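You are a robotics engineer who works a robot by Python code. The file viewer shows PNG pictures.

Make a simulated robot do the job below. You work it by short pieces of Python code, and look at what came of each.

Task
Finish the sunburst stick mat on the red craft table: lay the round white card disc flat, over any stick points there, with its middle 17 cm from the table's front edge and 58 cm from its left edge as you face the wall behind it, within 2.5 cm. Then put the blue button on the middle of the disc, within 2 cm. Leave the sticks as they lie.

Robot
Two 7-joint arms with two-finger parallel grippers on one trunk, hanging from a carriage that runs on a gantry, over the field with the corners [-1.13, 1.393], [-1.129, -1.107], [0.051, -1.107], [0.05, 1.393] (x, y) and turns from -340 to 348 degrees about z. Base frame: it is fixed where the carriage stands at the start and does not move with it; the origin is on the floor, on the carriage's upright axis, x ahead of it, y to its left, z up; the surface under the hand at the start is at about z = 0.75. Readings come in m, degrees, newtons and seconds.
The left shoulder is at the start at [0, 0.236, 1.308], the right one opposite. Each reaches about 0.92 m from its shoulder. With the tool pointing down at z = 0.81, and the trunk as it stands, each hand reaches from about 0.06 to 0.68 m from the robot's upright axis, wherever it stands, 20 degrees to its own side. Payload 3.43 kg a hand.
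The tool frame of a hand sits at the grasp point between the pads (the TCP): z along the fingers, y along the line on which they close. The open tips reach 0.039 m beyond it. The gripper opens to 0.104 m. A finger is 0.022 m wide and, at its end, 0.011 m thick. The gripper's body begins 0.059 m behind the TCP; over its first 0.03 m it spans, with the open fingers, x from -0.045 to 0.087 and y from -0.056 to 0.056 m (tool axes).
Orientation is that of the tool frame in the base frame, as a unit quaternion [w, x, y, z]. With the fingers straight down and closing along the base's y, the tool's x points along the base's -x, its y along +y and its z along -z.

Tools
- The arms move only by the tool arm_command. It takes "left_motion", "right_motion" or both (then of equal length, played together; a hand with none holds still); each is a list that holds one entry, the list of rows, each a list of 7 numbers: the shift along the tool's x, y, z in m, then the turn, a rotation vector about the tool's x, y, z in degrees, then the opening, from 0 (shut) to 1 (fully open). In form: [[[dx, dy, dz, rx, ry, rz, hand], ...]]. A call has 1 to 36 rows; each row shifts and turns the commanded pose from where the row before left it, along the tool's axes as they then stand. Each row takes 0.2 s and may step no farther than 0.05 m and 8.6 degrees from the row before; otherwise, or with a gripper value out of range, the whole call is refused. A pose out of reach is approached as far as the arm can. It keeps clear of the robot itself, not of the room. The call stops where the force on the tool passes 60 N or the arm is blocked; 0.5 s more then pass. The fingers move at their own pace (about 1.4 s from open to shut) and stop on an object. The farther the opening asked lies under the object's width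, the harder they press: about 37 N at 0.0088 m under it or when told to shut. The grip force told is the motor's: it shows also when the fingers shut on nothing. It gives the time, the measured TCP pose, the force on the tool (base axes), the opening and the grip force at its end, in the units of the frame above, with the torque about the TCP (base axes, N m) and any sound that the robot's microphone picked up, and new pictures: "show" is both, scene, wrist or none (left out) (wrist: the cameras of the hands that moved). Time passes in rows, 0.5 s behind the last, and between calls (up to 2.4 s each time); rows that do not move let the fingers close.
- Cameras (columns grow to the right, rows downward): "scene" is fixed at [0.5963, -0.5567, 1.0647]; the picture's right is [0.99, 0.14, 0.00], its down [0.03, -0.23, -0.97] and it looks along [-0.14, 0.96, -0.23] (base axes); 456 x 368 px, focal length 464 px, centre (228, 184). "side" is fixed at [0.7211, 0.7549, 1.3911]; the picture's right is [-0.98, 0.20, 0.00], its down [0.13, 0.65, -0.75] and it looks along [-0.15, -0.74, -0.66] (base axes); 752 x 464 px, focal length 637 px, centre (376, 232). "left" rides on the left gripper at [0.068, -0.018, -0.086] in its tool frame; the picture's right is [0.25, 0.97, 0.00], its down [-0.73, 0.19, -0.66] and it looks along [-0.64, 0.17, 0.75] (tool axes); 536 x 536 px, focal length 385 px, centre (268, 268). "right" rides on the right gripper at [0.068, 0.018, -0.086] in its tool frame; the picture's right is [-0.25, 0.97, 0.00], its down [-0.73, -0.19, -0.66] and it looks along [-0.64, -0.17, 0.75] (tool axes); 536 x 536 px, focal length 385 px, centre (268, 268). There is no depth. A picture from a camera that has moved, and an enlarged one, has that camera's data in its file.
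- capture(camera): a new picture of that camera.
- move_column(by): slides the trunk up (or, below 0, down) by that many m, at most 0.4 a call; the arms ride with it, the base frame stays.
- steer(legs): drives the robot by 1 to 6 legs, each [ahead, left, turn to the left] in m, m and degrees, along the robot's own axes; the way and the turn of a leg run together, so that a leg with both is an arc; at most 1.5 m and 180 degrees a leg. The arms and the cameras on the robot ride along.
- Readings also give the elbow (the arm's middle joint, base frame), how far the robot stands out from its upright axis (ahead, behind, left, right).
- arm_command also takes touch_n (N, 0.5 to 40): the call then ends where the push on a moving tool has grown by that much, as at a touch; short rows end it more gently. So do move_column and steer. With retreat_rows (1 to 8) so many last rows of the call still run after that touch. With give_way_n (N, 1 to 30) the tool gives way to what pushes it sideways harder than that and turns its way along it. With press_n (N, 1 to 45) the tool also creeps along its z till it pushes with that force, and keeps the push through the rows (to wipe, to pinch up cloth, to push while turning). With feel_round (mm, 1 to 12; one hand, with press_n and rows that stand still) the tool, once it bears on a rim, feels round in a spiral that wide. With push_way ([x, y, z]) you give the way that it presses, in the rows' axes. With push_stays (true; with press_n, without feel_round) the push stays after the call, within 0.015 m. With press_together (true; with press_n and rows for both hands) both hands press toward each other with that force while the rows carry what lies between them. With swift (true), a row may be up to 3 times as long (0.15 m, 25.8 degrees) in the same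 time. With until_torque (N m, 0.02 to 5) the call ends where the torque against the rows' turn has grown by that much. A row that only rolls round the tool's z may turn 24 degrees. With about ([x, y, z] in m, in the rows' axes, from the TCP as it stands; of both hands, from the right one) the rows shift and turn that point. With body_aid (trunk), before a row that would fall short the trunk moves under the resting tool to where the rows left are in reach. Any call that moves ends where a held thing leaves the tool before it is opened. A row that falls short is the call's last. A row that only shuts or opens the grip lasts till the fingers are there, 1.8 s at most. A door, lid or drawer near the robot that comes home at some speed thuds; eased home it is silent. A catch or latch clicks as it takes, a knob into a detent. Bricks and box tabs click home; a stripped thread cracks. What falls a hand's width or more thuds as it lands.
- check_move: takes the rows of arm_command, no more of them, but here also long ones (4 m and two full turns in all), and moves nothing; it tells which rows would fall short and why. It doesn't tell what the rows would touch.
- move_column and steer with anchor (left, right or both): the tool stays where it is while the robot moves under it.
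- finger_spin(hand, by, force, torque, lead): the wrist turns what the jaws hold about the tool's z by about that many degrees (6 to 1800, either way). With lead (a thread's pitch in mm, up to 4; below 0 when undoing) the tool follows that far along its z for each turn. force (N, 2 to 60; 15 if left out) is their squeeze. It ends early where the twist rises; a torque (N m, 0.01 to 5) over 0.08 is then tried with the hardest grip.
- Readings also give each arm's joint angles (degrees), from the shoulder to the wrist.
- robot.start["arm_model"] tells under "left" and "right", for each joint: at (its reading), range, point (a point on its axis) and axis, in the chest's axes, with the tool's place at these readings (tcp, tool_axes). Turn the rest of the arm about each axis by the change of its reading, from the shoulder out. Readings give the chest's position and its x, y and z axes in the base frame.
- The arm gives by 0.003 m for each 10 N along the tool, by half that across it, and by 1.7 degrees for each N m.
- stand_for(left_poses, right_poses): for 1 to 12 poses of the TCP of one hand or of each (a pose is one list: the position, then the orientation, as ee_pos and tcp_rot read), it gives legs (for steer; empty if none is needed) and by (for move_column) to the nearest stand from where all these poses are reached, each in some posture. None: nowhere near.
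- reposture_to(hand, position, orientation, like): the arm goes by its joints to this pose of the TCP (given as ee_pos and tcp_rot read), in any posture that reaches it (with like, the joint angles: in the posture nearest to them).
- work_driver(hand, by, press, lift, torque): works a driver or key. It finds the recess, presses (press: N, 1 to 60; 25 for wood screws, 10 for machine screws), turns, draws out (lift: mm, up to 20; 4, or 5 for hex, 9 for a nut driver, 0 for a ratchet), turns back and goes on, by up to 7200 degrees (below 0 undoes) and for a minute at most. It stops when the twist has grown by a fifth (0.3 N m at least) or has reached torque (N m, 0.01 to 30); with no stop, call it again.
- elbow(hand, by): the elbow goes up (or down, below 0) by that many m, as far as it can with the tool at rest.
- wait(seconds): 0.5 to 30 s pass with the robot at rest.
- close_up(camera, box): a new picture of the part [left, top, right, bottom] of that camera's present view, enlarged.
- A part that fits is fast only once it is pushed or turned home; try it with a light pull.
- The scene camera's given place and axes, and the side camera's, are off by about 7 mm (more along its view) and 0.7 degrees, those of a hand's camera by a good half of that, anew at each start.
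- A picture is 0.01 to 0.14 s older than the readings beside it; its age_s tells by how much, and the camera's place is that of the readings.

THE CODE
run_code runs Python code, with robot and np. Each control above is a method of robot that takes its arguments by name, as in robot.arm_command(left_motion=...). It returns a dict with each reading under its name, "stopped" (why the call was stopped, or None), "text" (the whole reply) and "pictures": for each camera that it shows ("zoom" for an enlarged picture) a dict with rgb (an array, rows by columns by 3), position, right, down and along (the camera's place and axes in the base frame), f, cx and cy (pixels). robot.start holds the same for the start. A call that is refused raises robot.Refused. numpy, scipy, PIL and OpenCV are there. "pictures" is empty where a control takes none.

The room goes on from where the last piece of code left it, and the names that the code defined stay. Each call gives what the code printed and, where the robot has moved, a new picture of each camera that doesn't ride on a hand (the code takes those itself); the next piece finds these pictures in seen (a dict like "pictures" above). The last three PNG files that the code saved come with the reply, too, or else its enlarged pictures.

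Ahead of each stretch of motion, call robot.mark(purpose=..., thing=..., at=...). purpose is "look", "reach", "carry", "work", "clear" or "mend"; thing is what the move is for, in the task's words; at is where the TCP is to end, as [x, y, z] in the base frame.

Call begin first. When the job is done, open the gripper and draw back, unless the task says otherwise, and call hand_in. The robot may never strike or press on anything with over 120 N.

Request:
begin()

```text
The code runs in /workdir/runs/start0.
time: 0.0
left_ee_pos: [0.4823, 0.3965, 0.9616]
left_tcp_rot: [0.0, 0.0, 1.0, 0.0]
left_ft_force: [-0.4, -1.0, 0.0]
left_ft_torque: [-0.01, 0.02, -0.03]
left_grip_width: 0.1037
left_grasp_force: 0.0
left_joint angles: [18.4, 11.0, 24.4, 81.6, 109.5, 159.9, 91.1]
left_elbow: [0.1475, 0.2852, 1.0374]
right_ee_pos: [0.4758, -0.0087, 0.9587]
right_tcp_rot: [0.0, 0.0, 1.0, 0.0]
right_ft_force: [-0.1, -0.6, 0.3]
right_ft_torque: [-0.02, 0.03, 0.02]
right_grip_width: 0.1039
right_grasp_force: 0.0
right_joint angles: [-25.4, 27.8, -3.9, 93.6, 107.9, 161.7, 133.3]
right_elbow: [0.1587, -0.1627, 1.0336]
trunk travel left (down, up): [-0.321, 0.319]
robot x, y, heading: [-0.0009, 0.0012, -0.2]
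stands out: [0.539, 0.096, 0.463, 0.33]
chest position: [-0.0004, 0.0, 1.3084]
chest axes: [[1.0, 0.0, 0.0], [0.0, 1.0, 0.0], [0.0, 0.0, 1.0]]
at 0 s; pictures: scene, side
```

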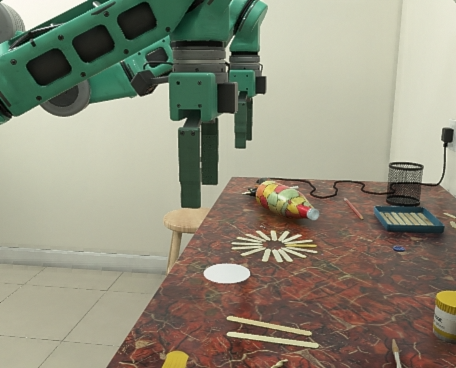

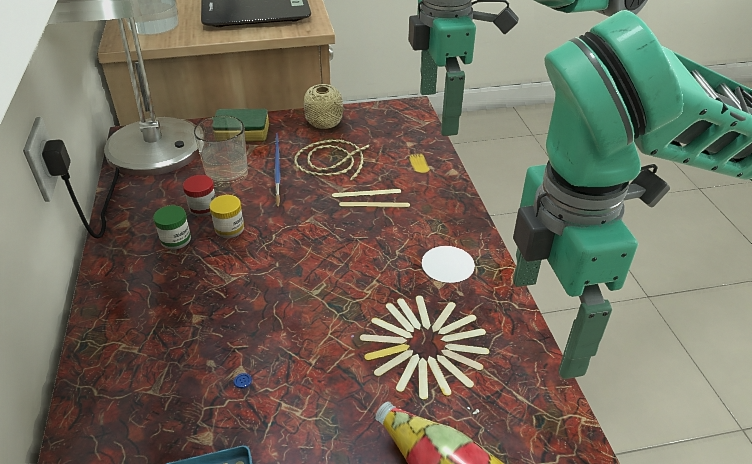

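```python
from PIL import Image
print(robot.start.keys())
print(robot.start['arm_model'])
P={}
for c in ['scene','side','left','right']:
    r=robot.capture(camera=c)
    P[c]=r['pictures'][c]
    print(c,{k:v for k,v in P[c].items() if k!='rgb'})
Image.fromarray(P['left']['rgb']).resize((1072,1072),Image.LANCZOS).save('left0.png')
Image.fromarray(P['right']['rgb']).resize((1072,1072),Image.LANCZOS).save('right0.png')
Image.fromarray(P['side']['rgb']).resize((1504,928),Image.LANCZOS).save('side0.png')
```

```text
dict_keys(['stopped', 'text', 'time', 'left_ee_pos', 'left_tcp_rot', 'left_ft_force', 'left_ft_torque', 'left_grip_width', 'left_grasp_force', 'left_joint angles', 'left_elbow', 'right_ee_pos', 'right_tcp_rot', 'right_ft_force', 'right_ft_torque', 'right_grip_width', 'right_grasp_force', 'right_joint angles', 'right_elbow', 'trunk travel left (down, up)', 'robot x, y, heading', 'stands out', 'chest position', 'chest axes', 'pictures', 'arm_model'])
{'left': {'at': [18.45, 11.01, 24.37, 81.61, 109.55, 159.86, 91.1], 'range': [[-107.0, 107.0], [-66.0, 124.0], [-26.0, 95.0], [2.0, 147.0], [-164.0, 164.0], [-164.0, 164.0], [-172.0, 172.0]], 'point': [[0.0, 0.2359, 0.1028], [0.0, 0.2359, 0.0], [0.0293, 0.2457, -0.1587], [0.1471, 0.285, -0.2688], [0.2652, 0.3244, -0.2476], [0.4816, 0.3966, -0.1314], [0.4816, 0.3966, -0.2014]], 'axis': [[0.0, 0.0, 1.0], [0.3164, -0.9486, 0.0], [0.3164, -0.9486, 0.0], [0.3164, -0.9486, 0.0], [-0.8453, -0.282, -0.4538], [-0.8657, 0.0166, 0.5002], [0.0, 0.0, 1.0]], 'slides': [False, False, False, False, False, False, False], 'tcp': [0.4816, 0.3966, -0.3459], 'tool_axes': [[-1.0, 0.0001, 0.0001], [0.0001, 1.0, 0.0], [0.0, 0.0, -1.0]]}, 'right': {'at': [-25.38, 27.81, -3.87, 93.56, 107.86, 161.67, 133.25], 'range': [[-107.0, 107.0], [-66.0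, 124.0], [-26.0, 95.0], [2.0, 147.0], [-164.0, 164.0], [-164.0, 164.0], [-172.0, 172.0]], 'point': [[0.0, -0.2359, 0.1028], [0.0, -0.2359, 0.0], [0.0682, -0.2036, -0.143], [0.1584, -0.1608, -0.2756], [0.2707, -0.1075, -0.2532], [0.4759, -0.0102, -0.135], [0.4759, -0.0102, -0.205]], 'axis': [[0.0, 0.0, -1.0], [0.4286, -0.9035, 0.0], [0.4286, -0.9035, 0.0], [0.4286, -0.9035, 0.0], [0.8014, 0.3802, 0.4617], [0.6309, 0.5932, -0.5001], [0.0002, -0.0002, -1.0]], 'slides': [False, False, False, False, False, False, False], 'tcp': [0.4759, -0.0102, -0.3495], 'tool_axes': [[-1.0, 0.0001, -0.0002], [0.0001, 1.0, -0.0002], [0.0002, -0.0002, -1.0]]}}
scene {'position': array([ 0.5963, -0.5567,  1.0647]), 'right': array([0.9896, 0.1441, 0.    ]), 'down': array([ 0.0335, -0.23  , -0.9726]), 'along': array([-0.1402,  0.9625, -0.2325]), 'f': 464.0, 'cx': 228.0, 'cy': 184.0, 'age_s': 0.053}
side {'position': array([0.7211, 0.7549, 1.3911]), 'right': array([-0.9802,  0.1979,  0.    ]), 'down': array([ 0.1303,  0.6455, -0.7525]), 'along': array([-0.1489, -0.7376, -0.6586]), 'f': 637.4, 'cx': 376.0, 'cy': 232.0, 'age_s': 0.029}
left {'position': array([0.4133, 0.3787, 1.0485]), 'right': array([-0.2543,  0.9671,  0.0013]), 'down': array([0.7296, 0.1909, 0.6567]), 'along': array([ 0.6349,  0.168 , -0.7542]), 'f': 385.1, 'cx': 268.0, 'cy': 268.0, 'age_s': 0.035}
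right {'position': array([0.408 , 0.0074, 1.0442]), 'right': array([ 2.524e-01,  9.677e-01, -2.000e-04]), 'down': array([ 0.729 , -0.1899,  0.6576]), 'along': array([ 0.6363, -0.1661, -0.7534]), 'f': 385.1, 'cx': 268.0, 'cy': 268.0, 'age_s': 0.039}
at 0 s; pictures: left0.png, right0.png, side0.png
```

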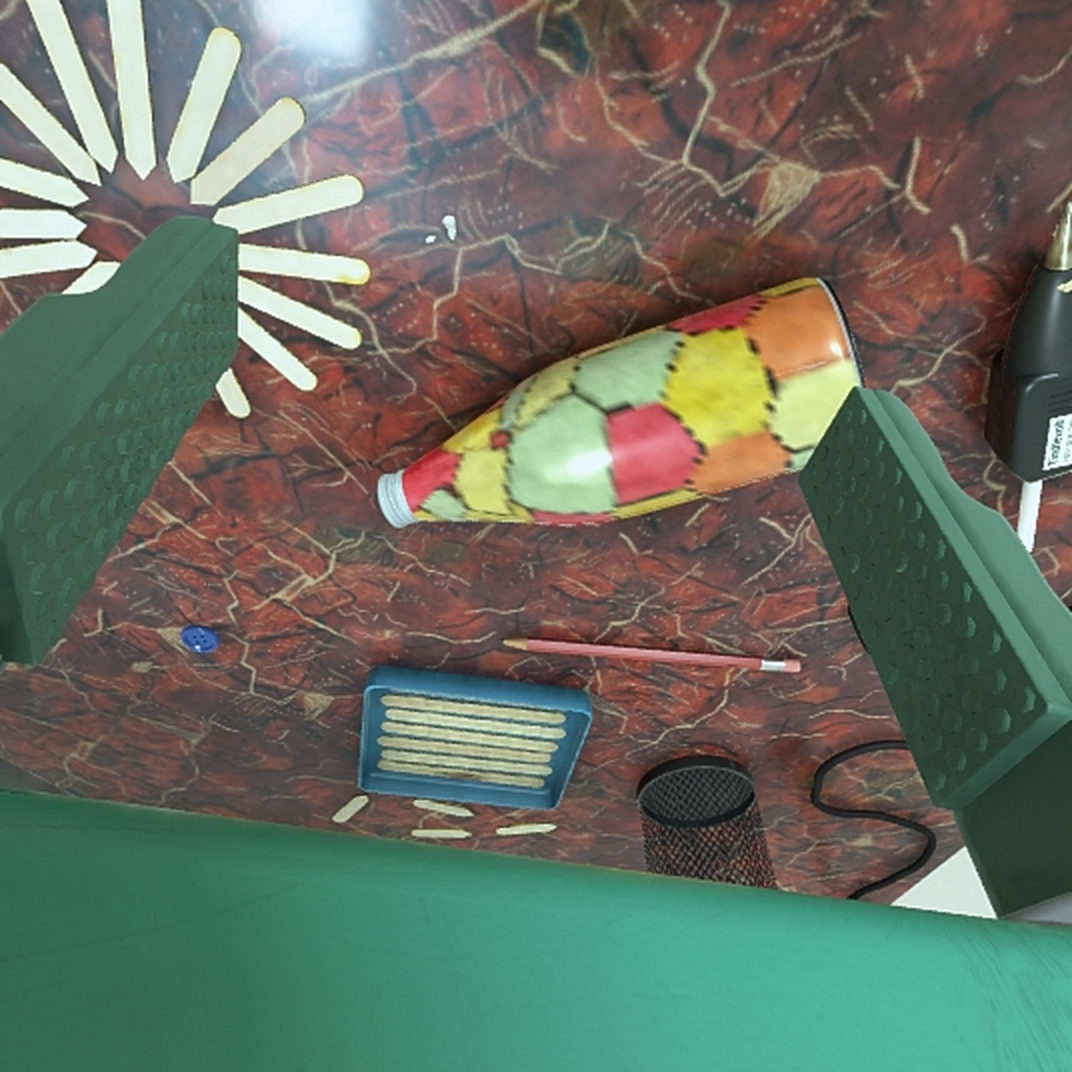

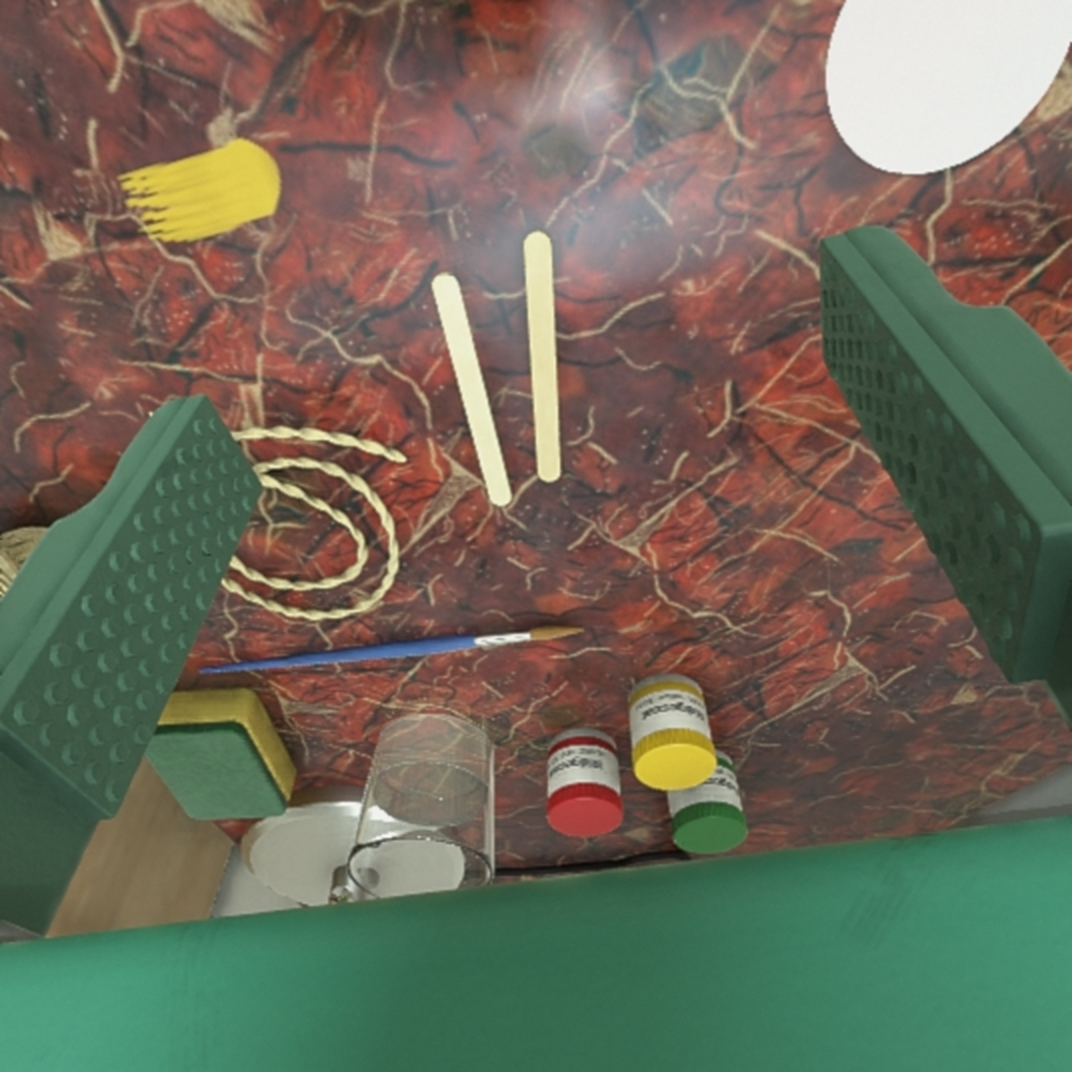

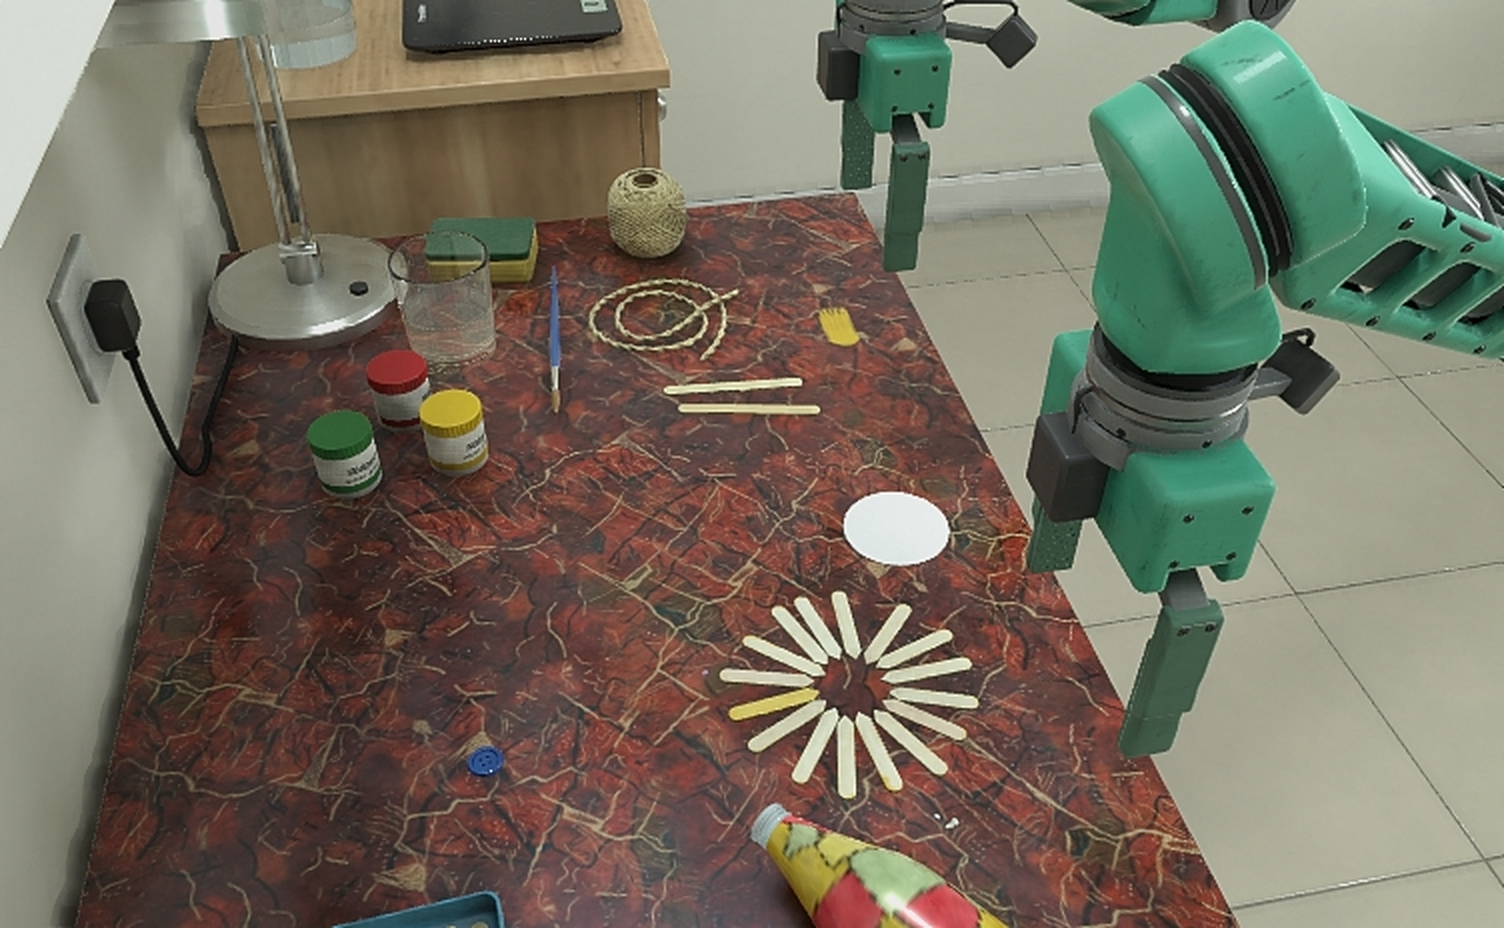

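```python
def ray(p,u,v):
    d=p['along']+p['right']*(u-p['cx'])/p['f']+p['down']*(v-p['cy'])/p['f']
    return d/np.linalg.norm(d)
def hit(p,u,v,z=0.75):
    d=ray(p,u,v); t=(z-p['position'][2])/d[2]
    return p['position']+t*d
def proj(p,X):
    d=np.array(X)-p['position']; zz=d@p['along']
    return np.array([p['cx']+p['f']*(d@p['right'])/zz,p['cy']+p['f']*(d@p['down'])/zz])
def tri(obs):
    A=np.zeros((3,3));b=np.zeros(3)
    for p,u,v in obs:
        d=ray(p,u,v);M=np.eye(3)-np.outer(d,d);A+=M;b+=M@p['position']
    X=np.linalg.solve(A,b)
    return X,[np.round(proj(p,X)-np.array([u,v]),1) for p,u,v in obs]
Z={}
r=robot.close_up(camera='scene',box=[190,245,266,300]);Z['sc_disc']=r['pictures']['zoom']
r=robot.close_up(camera='side',box=[400,230,500,300]);Z['si_disc']=r['pictures']['zoom']
r=robot.close_up(camera='side',box=[212,358,274,404]);Z['si_btn']=r['pictures']['zoom']
for k in Z: print(k,Z[k]['rgb'].shape,{a:b for a,b in Z[k].items() if a!='rgb'})
```

```text
sc_disc (368, 456, 3) {'position': array([ 0.5963, -0.5567,  1.0647]), 'right': array([0.9896, 0.1441, 0.    ]), 'down': array([ 0.0335, -0.23  , -0.9726]), 'along': array([-0.1402,  0.9625, -0.2325]), 'f': 2783.8, 'cx': 228.0, 'cy': -347.0, 'age_s': 0.053}
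si_disc (464, 752, 3) {'position': array([0.7211, 0.7549, 1.3911]), 'right': array([-0.9802,  0.1979,  0.    ]), 'down': array([ 0.1303,  0.6455, -0.7525]), 'along': array([-0.1489, -0.7376, -0.6586]), 'f': 4225.1, 'cx': -114.5, 'cy': 13.3, 'age_s': 0.029}
si_btn (464, 752, 3) {'position': array([0.7211, 0.7549, 1.3911]), 'right': array([-0.9802,  0.1979,  0.    ]), 'down': array([ 0.1303,  0.6455, -0.7525]), 'along': array([-0.1489, -0.7376, -0.6586]), 'f': 6429.6, 'cx': 1717.6, 'cy': -1271.0, 'age_s': 0.029}
at 0 s; pictures: 006_zoom.png, 007_zoom.png, 008_zoom.png
```

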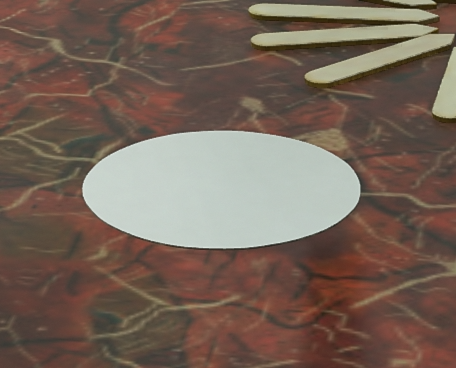

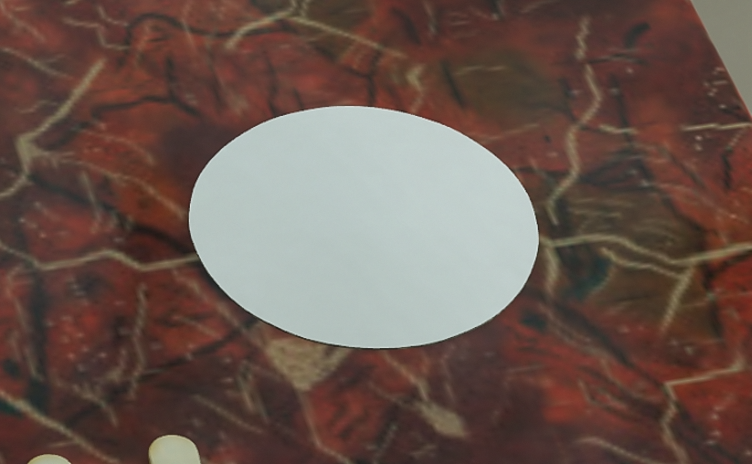

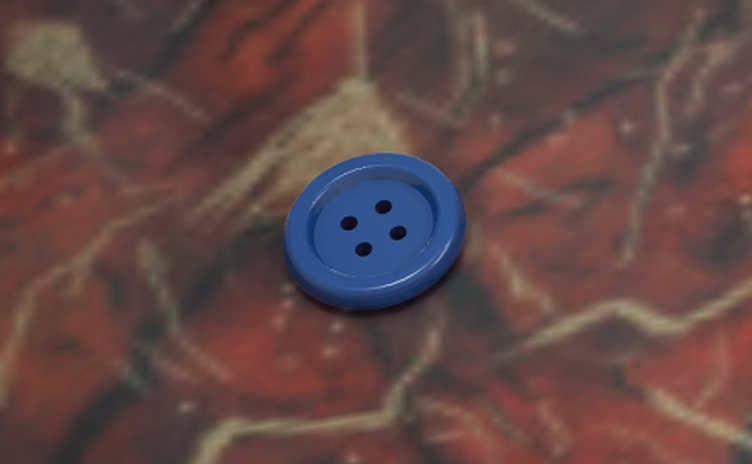

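```python
import cv2
np.set_printoptions(precision=4,suppress=True)
def circ(pts):
    A=np.c_[2*pts[:,0],2*pts[:,1],np.ones(len(pts))];b=(pts[:,:2]**2).sum(1)
    s=np.linalg.lstsq(A,b,rcond=None)[0];r=np.sqrt(s[2]+s[0]**2+s[1]**2)
    return s[:2],r,np.std(np.linalg.norm(pts[:,:2]-s[:2],axis=1))
def white_contour(p,thr=140,seed=None):
    im=p['rgb'].astype(int)
    m=((im.min(2)>thr)&(im.max(2)-im.min(2)<35)).astype(np.uint8)
    cs,_=cv2.findContours(m,cv2.RETR_EXTERNAL,cv2.CHAIN_APPROX_NONE)
    if seed is None: c=max(cs,key=cv2.contourArea)
    else: c=[c for c in cs if cv2.pointPolygonTest(c,(float(seed[0]),float(seed[1])),False)>=0][0]
    c=c[:,0,:].astype(float)
    h,w=m.shape
    c=c[(c[:,0]>1)&(c[:,1]>1)&(c[:,0]<w-2)&(c[:,1]<h-2)]
    return c+0.5
for nm,p in [('sc',Z['sc_disc']),('si',Z['si_disc']),('r',P['right'])]:
    c=white_contour(p)
    pts=np.array([hit(p,u,v,0.751) for u,v in c])
    print(nm,circ(pts))
print('btn',hit(Z['si_btn'],374,228,0.753),hit(P['left'],100,319.5,0.753),hit(P['scene'],398.5,248.5,.753))
print(tri([(Z['si_btn'],374,228),(P['left'],100,319.5),(P['scene'],398.5,248.5)]))
print('btn dia',np.linalg.norm(hit(Z['si_btn'],284,228,0.753)-hit(Z['si_btn'],466,228,0.753)))
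print('ring',hit(P['side'],425,343.5),hit(P['scene'],274,245),hit(P['left'],75,111))
print('front edge side',hit(P['side'],428.5,97),hit(P['side'],619,463))
print('front edge scene',hit(P['scene'],232,177),hit(P['scene'],107,367))
print('left edge scene',hit(P['scene'],232,177),hit(P['scene'],385,181))
r=robot.close_up(camera='scene',box=[205,160,281,215]);Z['sc_corner']=r['pictures']['zoom']
r=robot.close_up(camera='scene',box=[380,160,456,215]);Z['sc_corner2']=r['pictures']['zoom']
r=robot.close_up(camera='scene',box=[225,210,325,285]);Z['sc_ring']=r['pictures']['zoom']
```

```text
sc (array([0.4945, 0.1307]), np.float64(0.03734903695903103), np.float64(0.00017458957452454456))
si (array([0.4882, 0.1268]), np.float64(0.037707694556420646), np.float64(0.00011765869431502021))
r (array([0.4851, 0.1263]), np.float64(0.03890368937394824), np.float64(0.00021274483770307982))
btn [0.7871 0.2741 0.753 ] [0.787  0.2775 0.753 ] [0.7897 0.277  0.753 ]
(array([0.788 , 0.276 , 0.7533]), [array([-7.3, 13. ]), array([-1.4,  0.6]), array([-0.8,  0. ])])
btn dia 0.02165612622001957
ring [0.5577 0.2605 0.75  ] [0.5634 0.2699 0.75  ] [0.549  0.2635 0.75  ]
front edge side [ 0.3908 -0.347   0.75  ] [0.3939 0.4601 0.75  ]
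front edge scene [0.4053 0.8407 0.75  ] [ 0.3996 -0.1306  0.75  ]
left edge scene [0.4053 0.8407 0.75  ] [0.8668 0.8522 0.75  ]
at 0 s; pictures: 009_zoom.png, 010_zoom.png, 011_zoom.png
```

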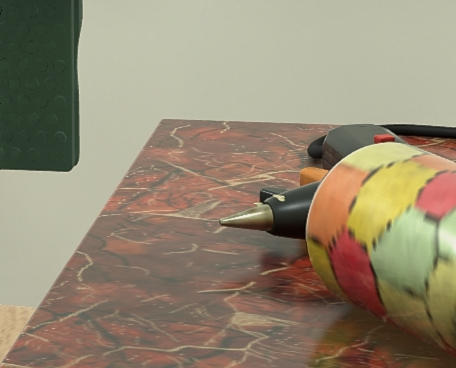

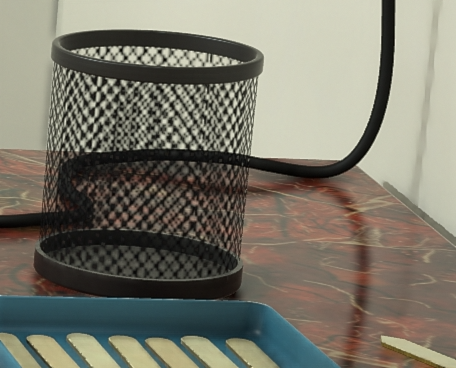

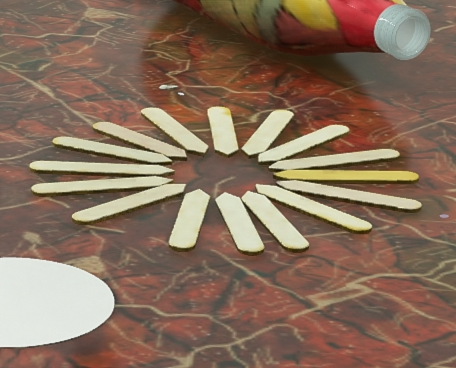

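```python
r=robot.close_up(camera='scene',box=[212,270,244,296]);Z['sc_rim']=r['pictures']['zoom']
r=robot.close_up(camera='scene',box=[165,165,227,215]);Z['sc_tip']=r['pictures']['zoom']
r=robot.close_up(camera='right',box=[400,50,500,150]);Z['r_rim']=r['pictures']['zoom']
```

```text
at 0 s; pictures: 012_zoom.png, 013_zoom.png, 014_zoom.png
```

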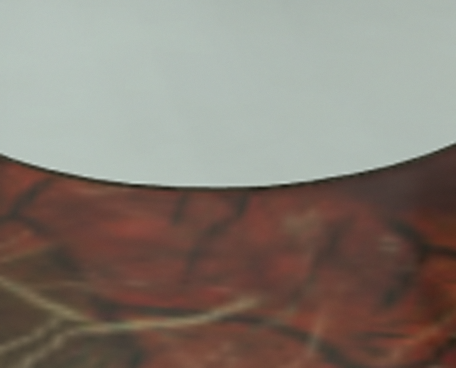

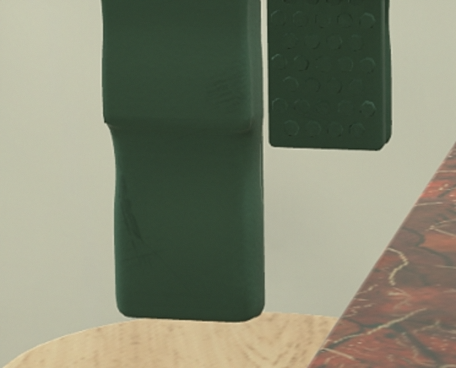

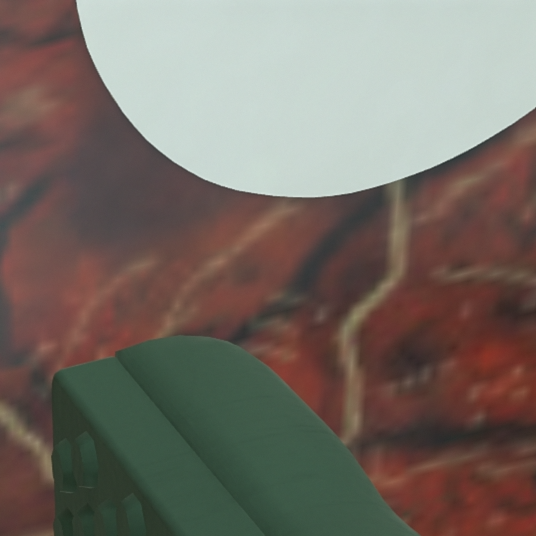

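```python
def ortho(p,x0,x1,y0,y1,res=0.0005,z=0.75):
    xs=np.arange(x1,x0,-res);ys=np.arange(y1,y0,-res)
    X,Y=np.meshgrid(xs,ys,indexing='ij')
    D=np.stack([X,Y,np.full_like(X,z)],-1)-p['position']
    zz=D@p['along']
    u=p['cx']+p['f']*(D@p['right'])/zz-0.5;v=p['cy']+p['f']*(D@p['down'])/zz-0.5
    u[zz<=0]=-10
    return cv2.remap(p['rgb'],u.astype(np.float32),v.astype(np.float32),cv2.INTER_CUBIC)
O={c:ortho(P[c],0.35,1.05,-0.4,0.9,0.001) for c in P}
Image.fromarray(np.vstack([O['side'],O['scene']])).save('o1.png')
Image.fromarray(np.vstack([O['left'],O['right']])).save('o2.png')
q=[0,0,1,0]
print(robot.stand_for(left_poses=[[0.488,0.127,0.789]+q,[0.556,0.263,0.792]+q,[0.788,0.276,0.789]+q,[0.788,0.276,0.86]+q])['text'])
print(robot.stand_for(left_poses=[[0.788,0.276,0.789]+q,[0.788,0.276,0.86]+q])['text'])
print(robot.stand_for(right_poses=[[0.488,0.127,0.789]+q,[0.556,0.263,0.792]+q])['text'])
print(robot.stand_for(left_poses=[[0.488,0.127,0.789]+q,[0.556,0.263,0.792]+q])['text'])
```

```text
legs: [[0.0473, 0.0, 0.0], [0.0, 0.0, -60.0]]
by: -0.2
legs: [[0.0473, 0.0, 0.0], [0.0, 0.0, -60.0]]
by: -0.2
legs: [[0.0473, 0.225, 0.0], [0.0, 0.0, 15.0]]
by: -0.1
legs: [[0.0473, 0.0, 0.0]]
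by: -0.1
at 0 s; pictures: scene, side, o1.png, o2.png
```

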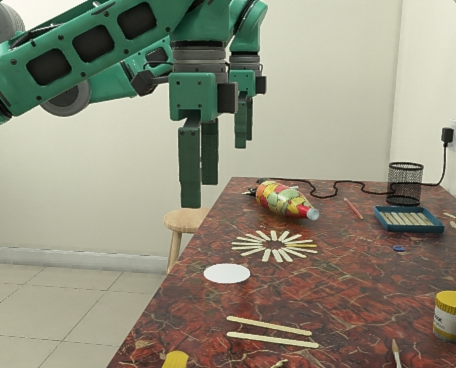

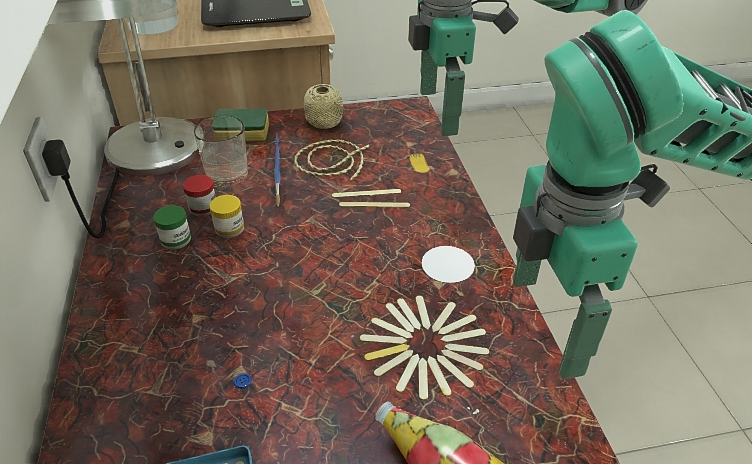

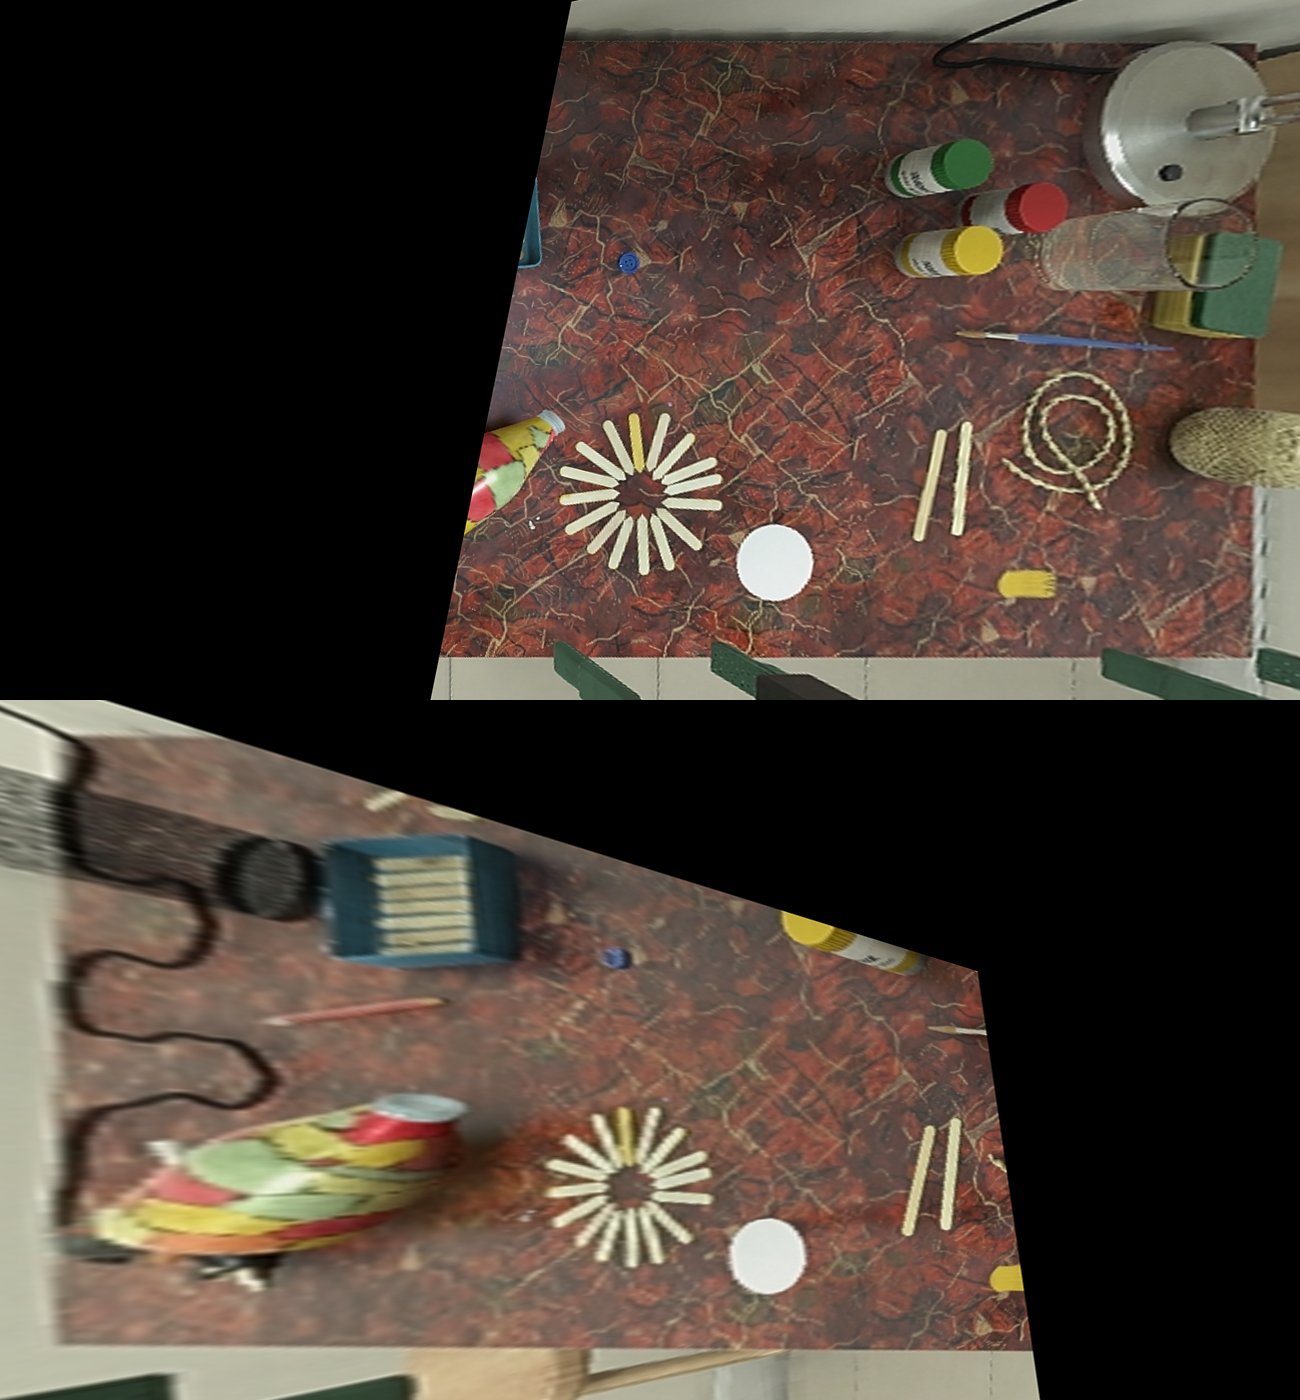

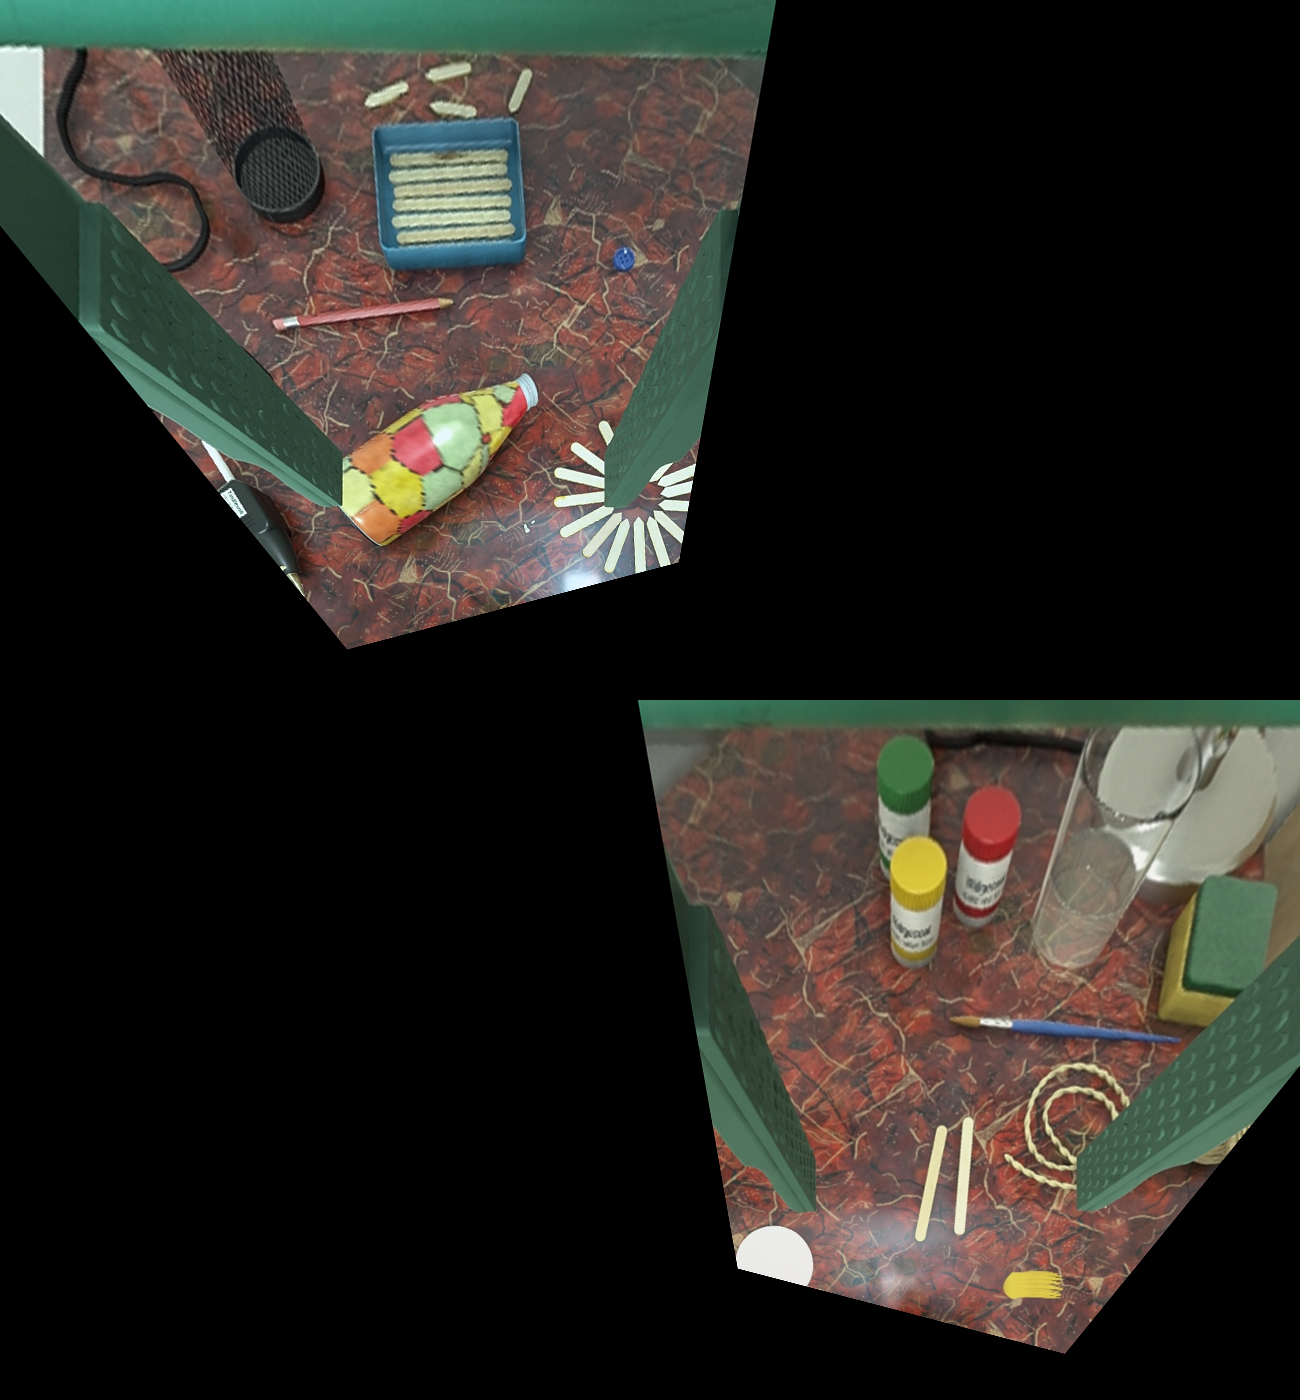

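```python
from scipy.optimize import least_squares
from scipy.spatial.transform import Rotation as Rot
def hp(im):
    g=im[...,1].astype(np.float32)
    return cv2.GaussianBlur(g,(0,0),1.2)-cv2.GaussianBlur(g,(0,0),6)
def matches(pa,pb,box=(0.35,1.05,-0.4,0.9),res=0.001,h=20,s=16,step=20,thr=0.72):
    x0,x1,y0,y1=box
    A=ortho(pa,*box,res);B=ortho(pb,*box,res);a=hp(A);b=hp(B);out=[]
    for i in range(h+s,A.shape[0]-h-s,step):
        for j in range(h+s,A.shape[1]-h-s,step):
            T=A[i-h:i+h+1,j-h:j+h+1].astype(int);W=B[i-h-s:i+h+s+1,j-h-s:j+h+s+1].astype(int)
            if (T.sum(2)==0).any() or (W.sum(2)==0).any(): continue
            if (T[...,0]<T[...,1]-4).mean()>0.02 or (T[...,1]>165).mean()>0.02 or (T[...,2]>T[...,0]+10).mean()>0.01: continue
            R=cv2.matchTemplate(b[i-h-s:i+h+s+1,j-h-s:j+h+s+1],a[i-h:i+h+1,j-h:j+h+1],cv2.TM_CCOEFF_NORMED)
            _,mx,_,(jj,ii)=cv2.minMaxLoc(R)
            if mx<thr or ii in(0,2*s) or jj in(0,2*s): continue
            di=ii-s+0.5*(R[ii-1,jj]-R[ii+1,jj])/(R[ii-1,jj]-2*mx+R[ii+1,jj]);dj=jj-s+0.5*(R[ii,jj-1]-R[ii,jj+1])/(R[ii,jj-1]-2*mx+R[ii,jj+1])
            out.append((proj(pa,[x1-i*res,y1-j*res,.75]),proj(pb,[x1-(i+di)*res,y1-(j+dj)*res,.75])))
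    return out
M={(a,b):matches(P[a],P[b]) for a,b in [('side','left'),('side','right'),('side','scene'),('left','scene'),('right','scene')]}
print({k:len(v) for k,v in M.items()})
def adj(p,x):
    Rm=np.array([p['right'],p['down'],p['along']]).T
    U,_,Vt=np.linalg.svd(Rm);Rm=U@Vt
    R2=Rm@Rot.from_rotvec(x[3:6]).as_matrix()
    o=dict(p);o['position']=p['position']+Rm@x[:3];o['right'],o['down'],o['along']=R2.T
    return o
cams=['scene','side','left','right']
def resid(x):
    C={c:adj(P[c],x[6*i:6*i+6]) for i,c in enumerate(cams)};z=x[24];o=[]
    for (a,b),m in M.items():
        for ua,ub in m: o+=list((hit(C[a],*ua,z)-hit(C[b],*ub,z))[:2]/0.0007)
    for i,c in enumerate(cams):
        k=1 if i<2 else 0.55
        o+=list(x[6*i:6*i+3]/(0.005*k))+list(x[6*i+3:6*i+6]/np.radians(0.5*k))
    o.append((z-0.75)/0.004)
    return np.array(o)
x0=np.zeros(25);x0[24]=.75
s=least_squares(resid,x0,loss='soft_l1',x_scale=0.005);X=s.x
print(X[:24].reshape(4,6),X[24],np.median(np.abs(s.fun[:-25]))*0.7)
CAL={c:X[6*i:6*i+6] for i,c in enumerate(cams)};zt=X[24]
for nm,p in [('scene',Z['sc_disc']),('side',Z['si_disc']),('right',P['right'])]:
    c=white_contour(p);p=adj(p,CAL[nm])
    print(nm,circ(np.array([hit(p,u,v,zt+.0005) for u,v in c])))
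C={c:adj(P[c],CAL[c]) for c in cams}
print('btn',hit(adj(Z['si_btn'],CAL['side']),374,228,zt+.003),hit(C['left'],100,319.5,zt+.003))
print('ring',hit(C['side'],425,343.5,zt),hit(C['scene'],274,245,zt),hit(C['left'],75,111,zt))
print('front',hit(C['side'],428.5,97,zt),hit(C['side'],619,463,zt),hit(C['scene'],107,367,zt))
print('left',hit(adj(Z['sc_corner'],CAL['scene']),162,119,zt),hit(adj(Z['sc_corner2'],CAL['scene']),345,160,zt),hit(C['left'],*proj(P['left'],[.95,.857,.75]),zt))
```

```text
{('side', 'left'): 96, ('side', 'right'): 198, ('side', 'scene'): 249, ('left', 'scene'): 55, ('right', 'scene'): 77}
[[-0.0031 -0.0118  0.0007 -0.0042 -0.0104 -0.0018]
 [ 0.0075 -0.0027  0.0067  0.0011 -0.0013 -0.0042]
 [-0.0036  0.0001  0.0018  0.0025 -0.0025 -0.0058]
 [ 0.0105 -0.0011  0.0016  0.0052 -0.0072  0.0012]] 0.7591810502963998 0.1578034683461238
scene (array([0.4838, 0.1305]), np.float64(0.03710026827674398), np.float64(0.00019018865486852794))
side (array([0.4839, 0.1302]), np.float64(0.03714488170512026), np.float64(0.00010399239491283879))
right (array([0.4839, 0.1304]), np.float64(0.037278415762378184), np.float64(0.00020283168584299668))
btn [0.7774 0.2773 0.7622] [0.7762 0.277  0.7622]
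ring [0.5519 0.2626 0.7592] [0.5513 0.2674 0.7592] [0.5467 0.2627 0.7592]
front [ 0.3897 -0.3365  0.7592] [0.3901 0.4582 0.7592] [ 0.3914 -0.1307  0.7592]
left [0.3889 0.8282 0.7592] [0.99   0.8297 0.7592] [0.9258 0.8313 0.7592]
at 0 s; pictures: none, as the robot has not moved
```

```python
AM=robot.start['arm_model']
def fk(hand,q):
    m=AM[hand];R=np.eye(3);t=np.zeros(3);pts=[]
    for i in range(7):
        a=np.array(m['axis'][i]);a=a/np.linalg.norm(a);p=np.array(m['point'][i])
        pts.append(R@p+t)
        Ri=Rot.from_rotvec(a*np.radians(q[i]-m['at'][i])).as_matrix()
        t=R@(p-Ri@p)+t;R=R@Ri
    return R@np.array(m['tcp'])+t,R@np.array(m['tool_axes']).T,pts
RD=np.diag([-1.,1,-1])
def Rz(a): return Rot.from_euler('z',a,degrees=True).as_matrix()
def ik(hand,pos,yaw,stand,q0=None):
    bx,by,h,cz=stand
    p=Rz(-h)@(np.array(pos)-[bx,by,cz]);Rt=Rz(yaw-h)@RD
    m=AM[hand];lo,hi=np.array(m['range']).T
    if q0 is None:q0=np.array(m['at'])
    def f(q):
        t,R,_=fk(hand,q)
        return np.r_[(t-p)*1000,Rot.from_matrix(R@Rt.T).as_rotvec()*300,(q-q0)*0.002]
    s=least_squares(f,q0,bounds=(lo+2,hi-2),max_nfev=80)
    return s.x,np.linalg.norm(s.fun[:6])
for stand in [(0.047,0,-30,1.308),(0.047,0,-30,1.208),(0.047,0.05,-35,1.208),(0.047,0.08,-45,1.208),(0.047,0.08,-45,1.178),(0.047,0.1,-55,1.208),(0.047,0.1,-60,1.238),(0.047,0,-60,1.108)]:
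    print(stand)
    for pos in [(0.488,0.127,.789),(.556,.263,.79),(.788,.276,.789)]:
        q,e=ik('left',pos,stand[2]/2,stand);print('   ',pos,np.round(q),round(e,2))
```

```text
(0.047, 0, -30, 1.308)
    (0.488, 0.127, 0.789) [ 17. -20.  11. 107. 139. 121. 137.] 0.0
    (0.556, 0.263, 0.79) [ 39. -10.  12.  96. 138. 121. 115.] 0.0
    (0.788, 0.276, 0.789) [ 37.  51.  -6.  33. 152.  93. 131.] 0.0
(0.047, 0, -30, 1.208)
    (0.488, 0.127, 0.789) [ 17. -20.  16. 117. 120. 148. 118.] 0.0
    (0.556, 0.263, 0.79) [ 39. -10.  19. 104. 120. 148.  97.] 0.0
    (0.788, 0.276, 0.789) [ 37.  41.   4.  50. 140. 118. 118.] 0.0
(0.047, 0.05, -35, 1.208)
    (0.488, 0.127, 0.789) [ 14. -20.  15. 118. 120. 148. 123.] 0.0
    (0.556, 0.263, 0.79) [ 38. -14.  19. 108. 120. 148.  99.] 0.0
    (0.788, 0.276, 0.789) [ 38.  35.   7.  57. 137. 123. 117.] 0.0
(0.047, 0.08, -45, 1.208)
    (0.488, 0.127, 0.789) [ 21. -25.  14. 123. 121. 147. 122.] 0.0
    (0.556, 0.263, 0.79) [ 48. -20.  19. 114. 120. 148.  94.] 0.0
    (0.788, 0.276, 0.789) [ 48.  26.  11.  66. 134. 129. 108.] 0.0
(0.047, 0.08, -45, 1.178)
    (0.488, 0.127, 0.789) [ 21. -25.  18. 125. 110. 160. 111.] 0.0
    (0.556, 0.263, 0.79) [ 48. -21.  25. 113. 110. 159.  85.] 0.0
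    (0.788, 0.276, 0.789) [ 48.  27.  13.  68. 129. 136. 104.] 0.0
(0.047, 0.1, -55, 1.208)
    (0.488, 0.127, 0.789) [ 31. -31.  13. 128. 123. 144. 119.] 0.0
    (0.556, 0.263, 0.79) [ 60. -24.  19. 118. 121. 147.  88.] 0.0
    (0.788, 0.276, 0.789) [ 59.  20.  13.  72. 131. 133.  99.] 0.0
(0.047, 0.1, -60, 1.238)
    (0.488, 0.127, 0.789) [ 39. -34.  11. 128. 131. 133. 122.] 0.0
    (0.556, 0.263, 0.79) [ 68. -26.  16. 118. 128. 137.  90.] 0.0
    (0.788, 0.276, 0.789) [ 66.  18.  12.  72. 135. 127.  99.] 0.0
(0.047, 0, -60, 1.108)
    (0.488, 0.127, 0.789) [ 62. -60.  55. 122. 108. 162.  75.] 0.0
    (0.556, 0.263, 0.79) [ 85. -46.  70.  93. 108. 162.  52.] 0.0
    (0.788, 0.276, 0.789) [ 76.  22.  25.  69. 114. 155.  67.] 0.0
at 0 s; pictures: none, as the robot has not moved
```

```python
def q2R(q): return Rot.from_quat([q[1],q[2],q[3],q[0]]).as_matrix()
def rows_from(p0,R0,poses):
    rows=[];p=np.array(p0,float);R=R0
    for pp,RR,g in poses:
        pp=np.array(pp,float)
        rows.append([float(v) for v in np.r_[R.T@(pp-p),np.degrees(Rot.from_matrix(R.T@RR).as_rotvec()),g]]);p=pp;R=RR
    return rows
st=robot.start
for stand in [(0.047,0.03,-33,-0.06),(0.047,0.03,-33,0.0),(0.047,0.0,-25,-0.06)]:
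    bx,by,h,dz=stand
    eq=lambda p: Rz(-h)@(np.array(p)-[bx,by,dz])
    pts=[(.485,.13,.85),(.485,.13,.787),(.485,.13,.83),(.555,.26,.83),(.555,.26,.79),(.555,.26,.85),(.79,.277,.85),(.79,.277,.787),(.79,.277,.84),(.555,.26,.84),(.555,.26,.79)]
    rows=rows_from(st['left_ee_pos'],q2R(st['left_tcp_rot']),[(eq(p),RD,1) for p in pts])
    print(stand,robot.check_move(left_motion=[rows])['text'])
```

```text
(0.047, 0.03, -33, -0.06) every row is in reach
(0.047, 0.03, -33, 0.0) every row is in reach
(0.047, 0.0, -25, -0.06) every row is in reach
at 0 s; pictures: scene, side
```

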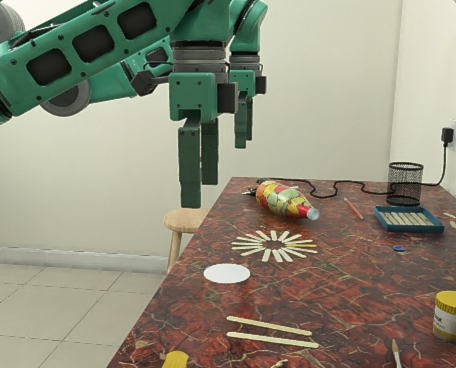

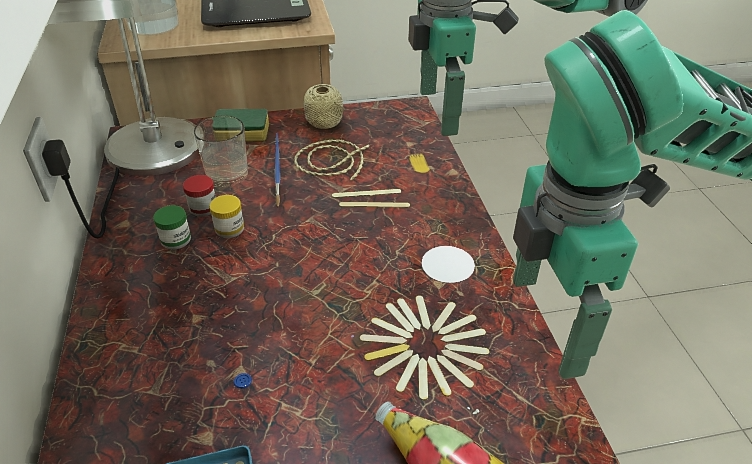

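```python
robot.mark(purpose="reach",thing="round white card disc",at=[0.485,0.13,0.795])
r=robot.steer(legs=[[0.0278,0.0625,-36]]);print(r['text']);last=r
L1=robot.capture(camera='left')['pictures']['left']
R1=robot.capture(camera='right')['pictures']['right']
Image.fromarray(L1['rgb']).resize((1072,1072),Image.LANCZOS).save('left1.png')
```

```text
time: 2.4
left_ee_pos: [0.6678, 0.0896, 0.9619]
left_tcp_rot: [0.0, 0.308, 0.951, 0.001]
left_ft_force: [0.4, 0.2, 0.2]
left_ft_torque: [0.0, 0.01, -0.01]
left_grip_width: 0.1037
left_grasp_force: 0.1
left_joint angles: [18.4, 11.0, 24.4, 81.6, 109.5, 159.9, 91.1]
left_elbow: [0.3309, 0.1942, 1.0363]
right_ee_pos: [0.426, -0.2382, 0.959]
right_tcp_rot: [-0.001, 0.307, 0.952, -0.001]
right_ft_force: [0.1, 0.2, -0.4]
right_ft_torque: [0.01, -0.02, -0.02]
right_grip_width: 0.1039
right_grasp_force: 0.0
right_joint angles: [-25.4, 27.8, -3.9, 93.6, 107.9, 161.7, 133.3]
right_elbow: [0.0792, -0.1751, 1.0351]
trunk travel left (down, up): [-0.321, 0.319]
robot x, y, heading: [0.0419, 0.05, -35.8]
stands out: [0.539, 0.096, 0.462, 0.33]
chest position: [0.0453, 0.0492, 1.3083]
chest axes: [[0.8108, -0.5854, 0.0], [0.5854, 0.8108, -0.0001], [0.0, 0.0001, 1.0]]
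at 2 s; pictures: scene, side, left1.png
```

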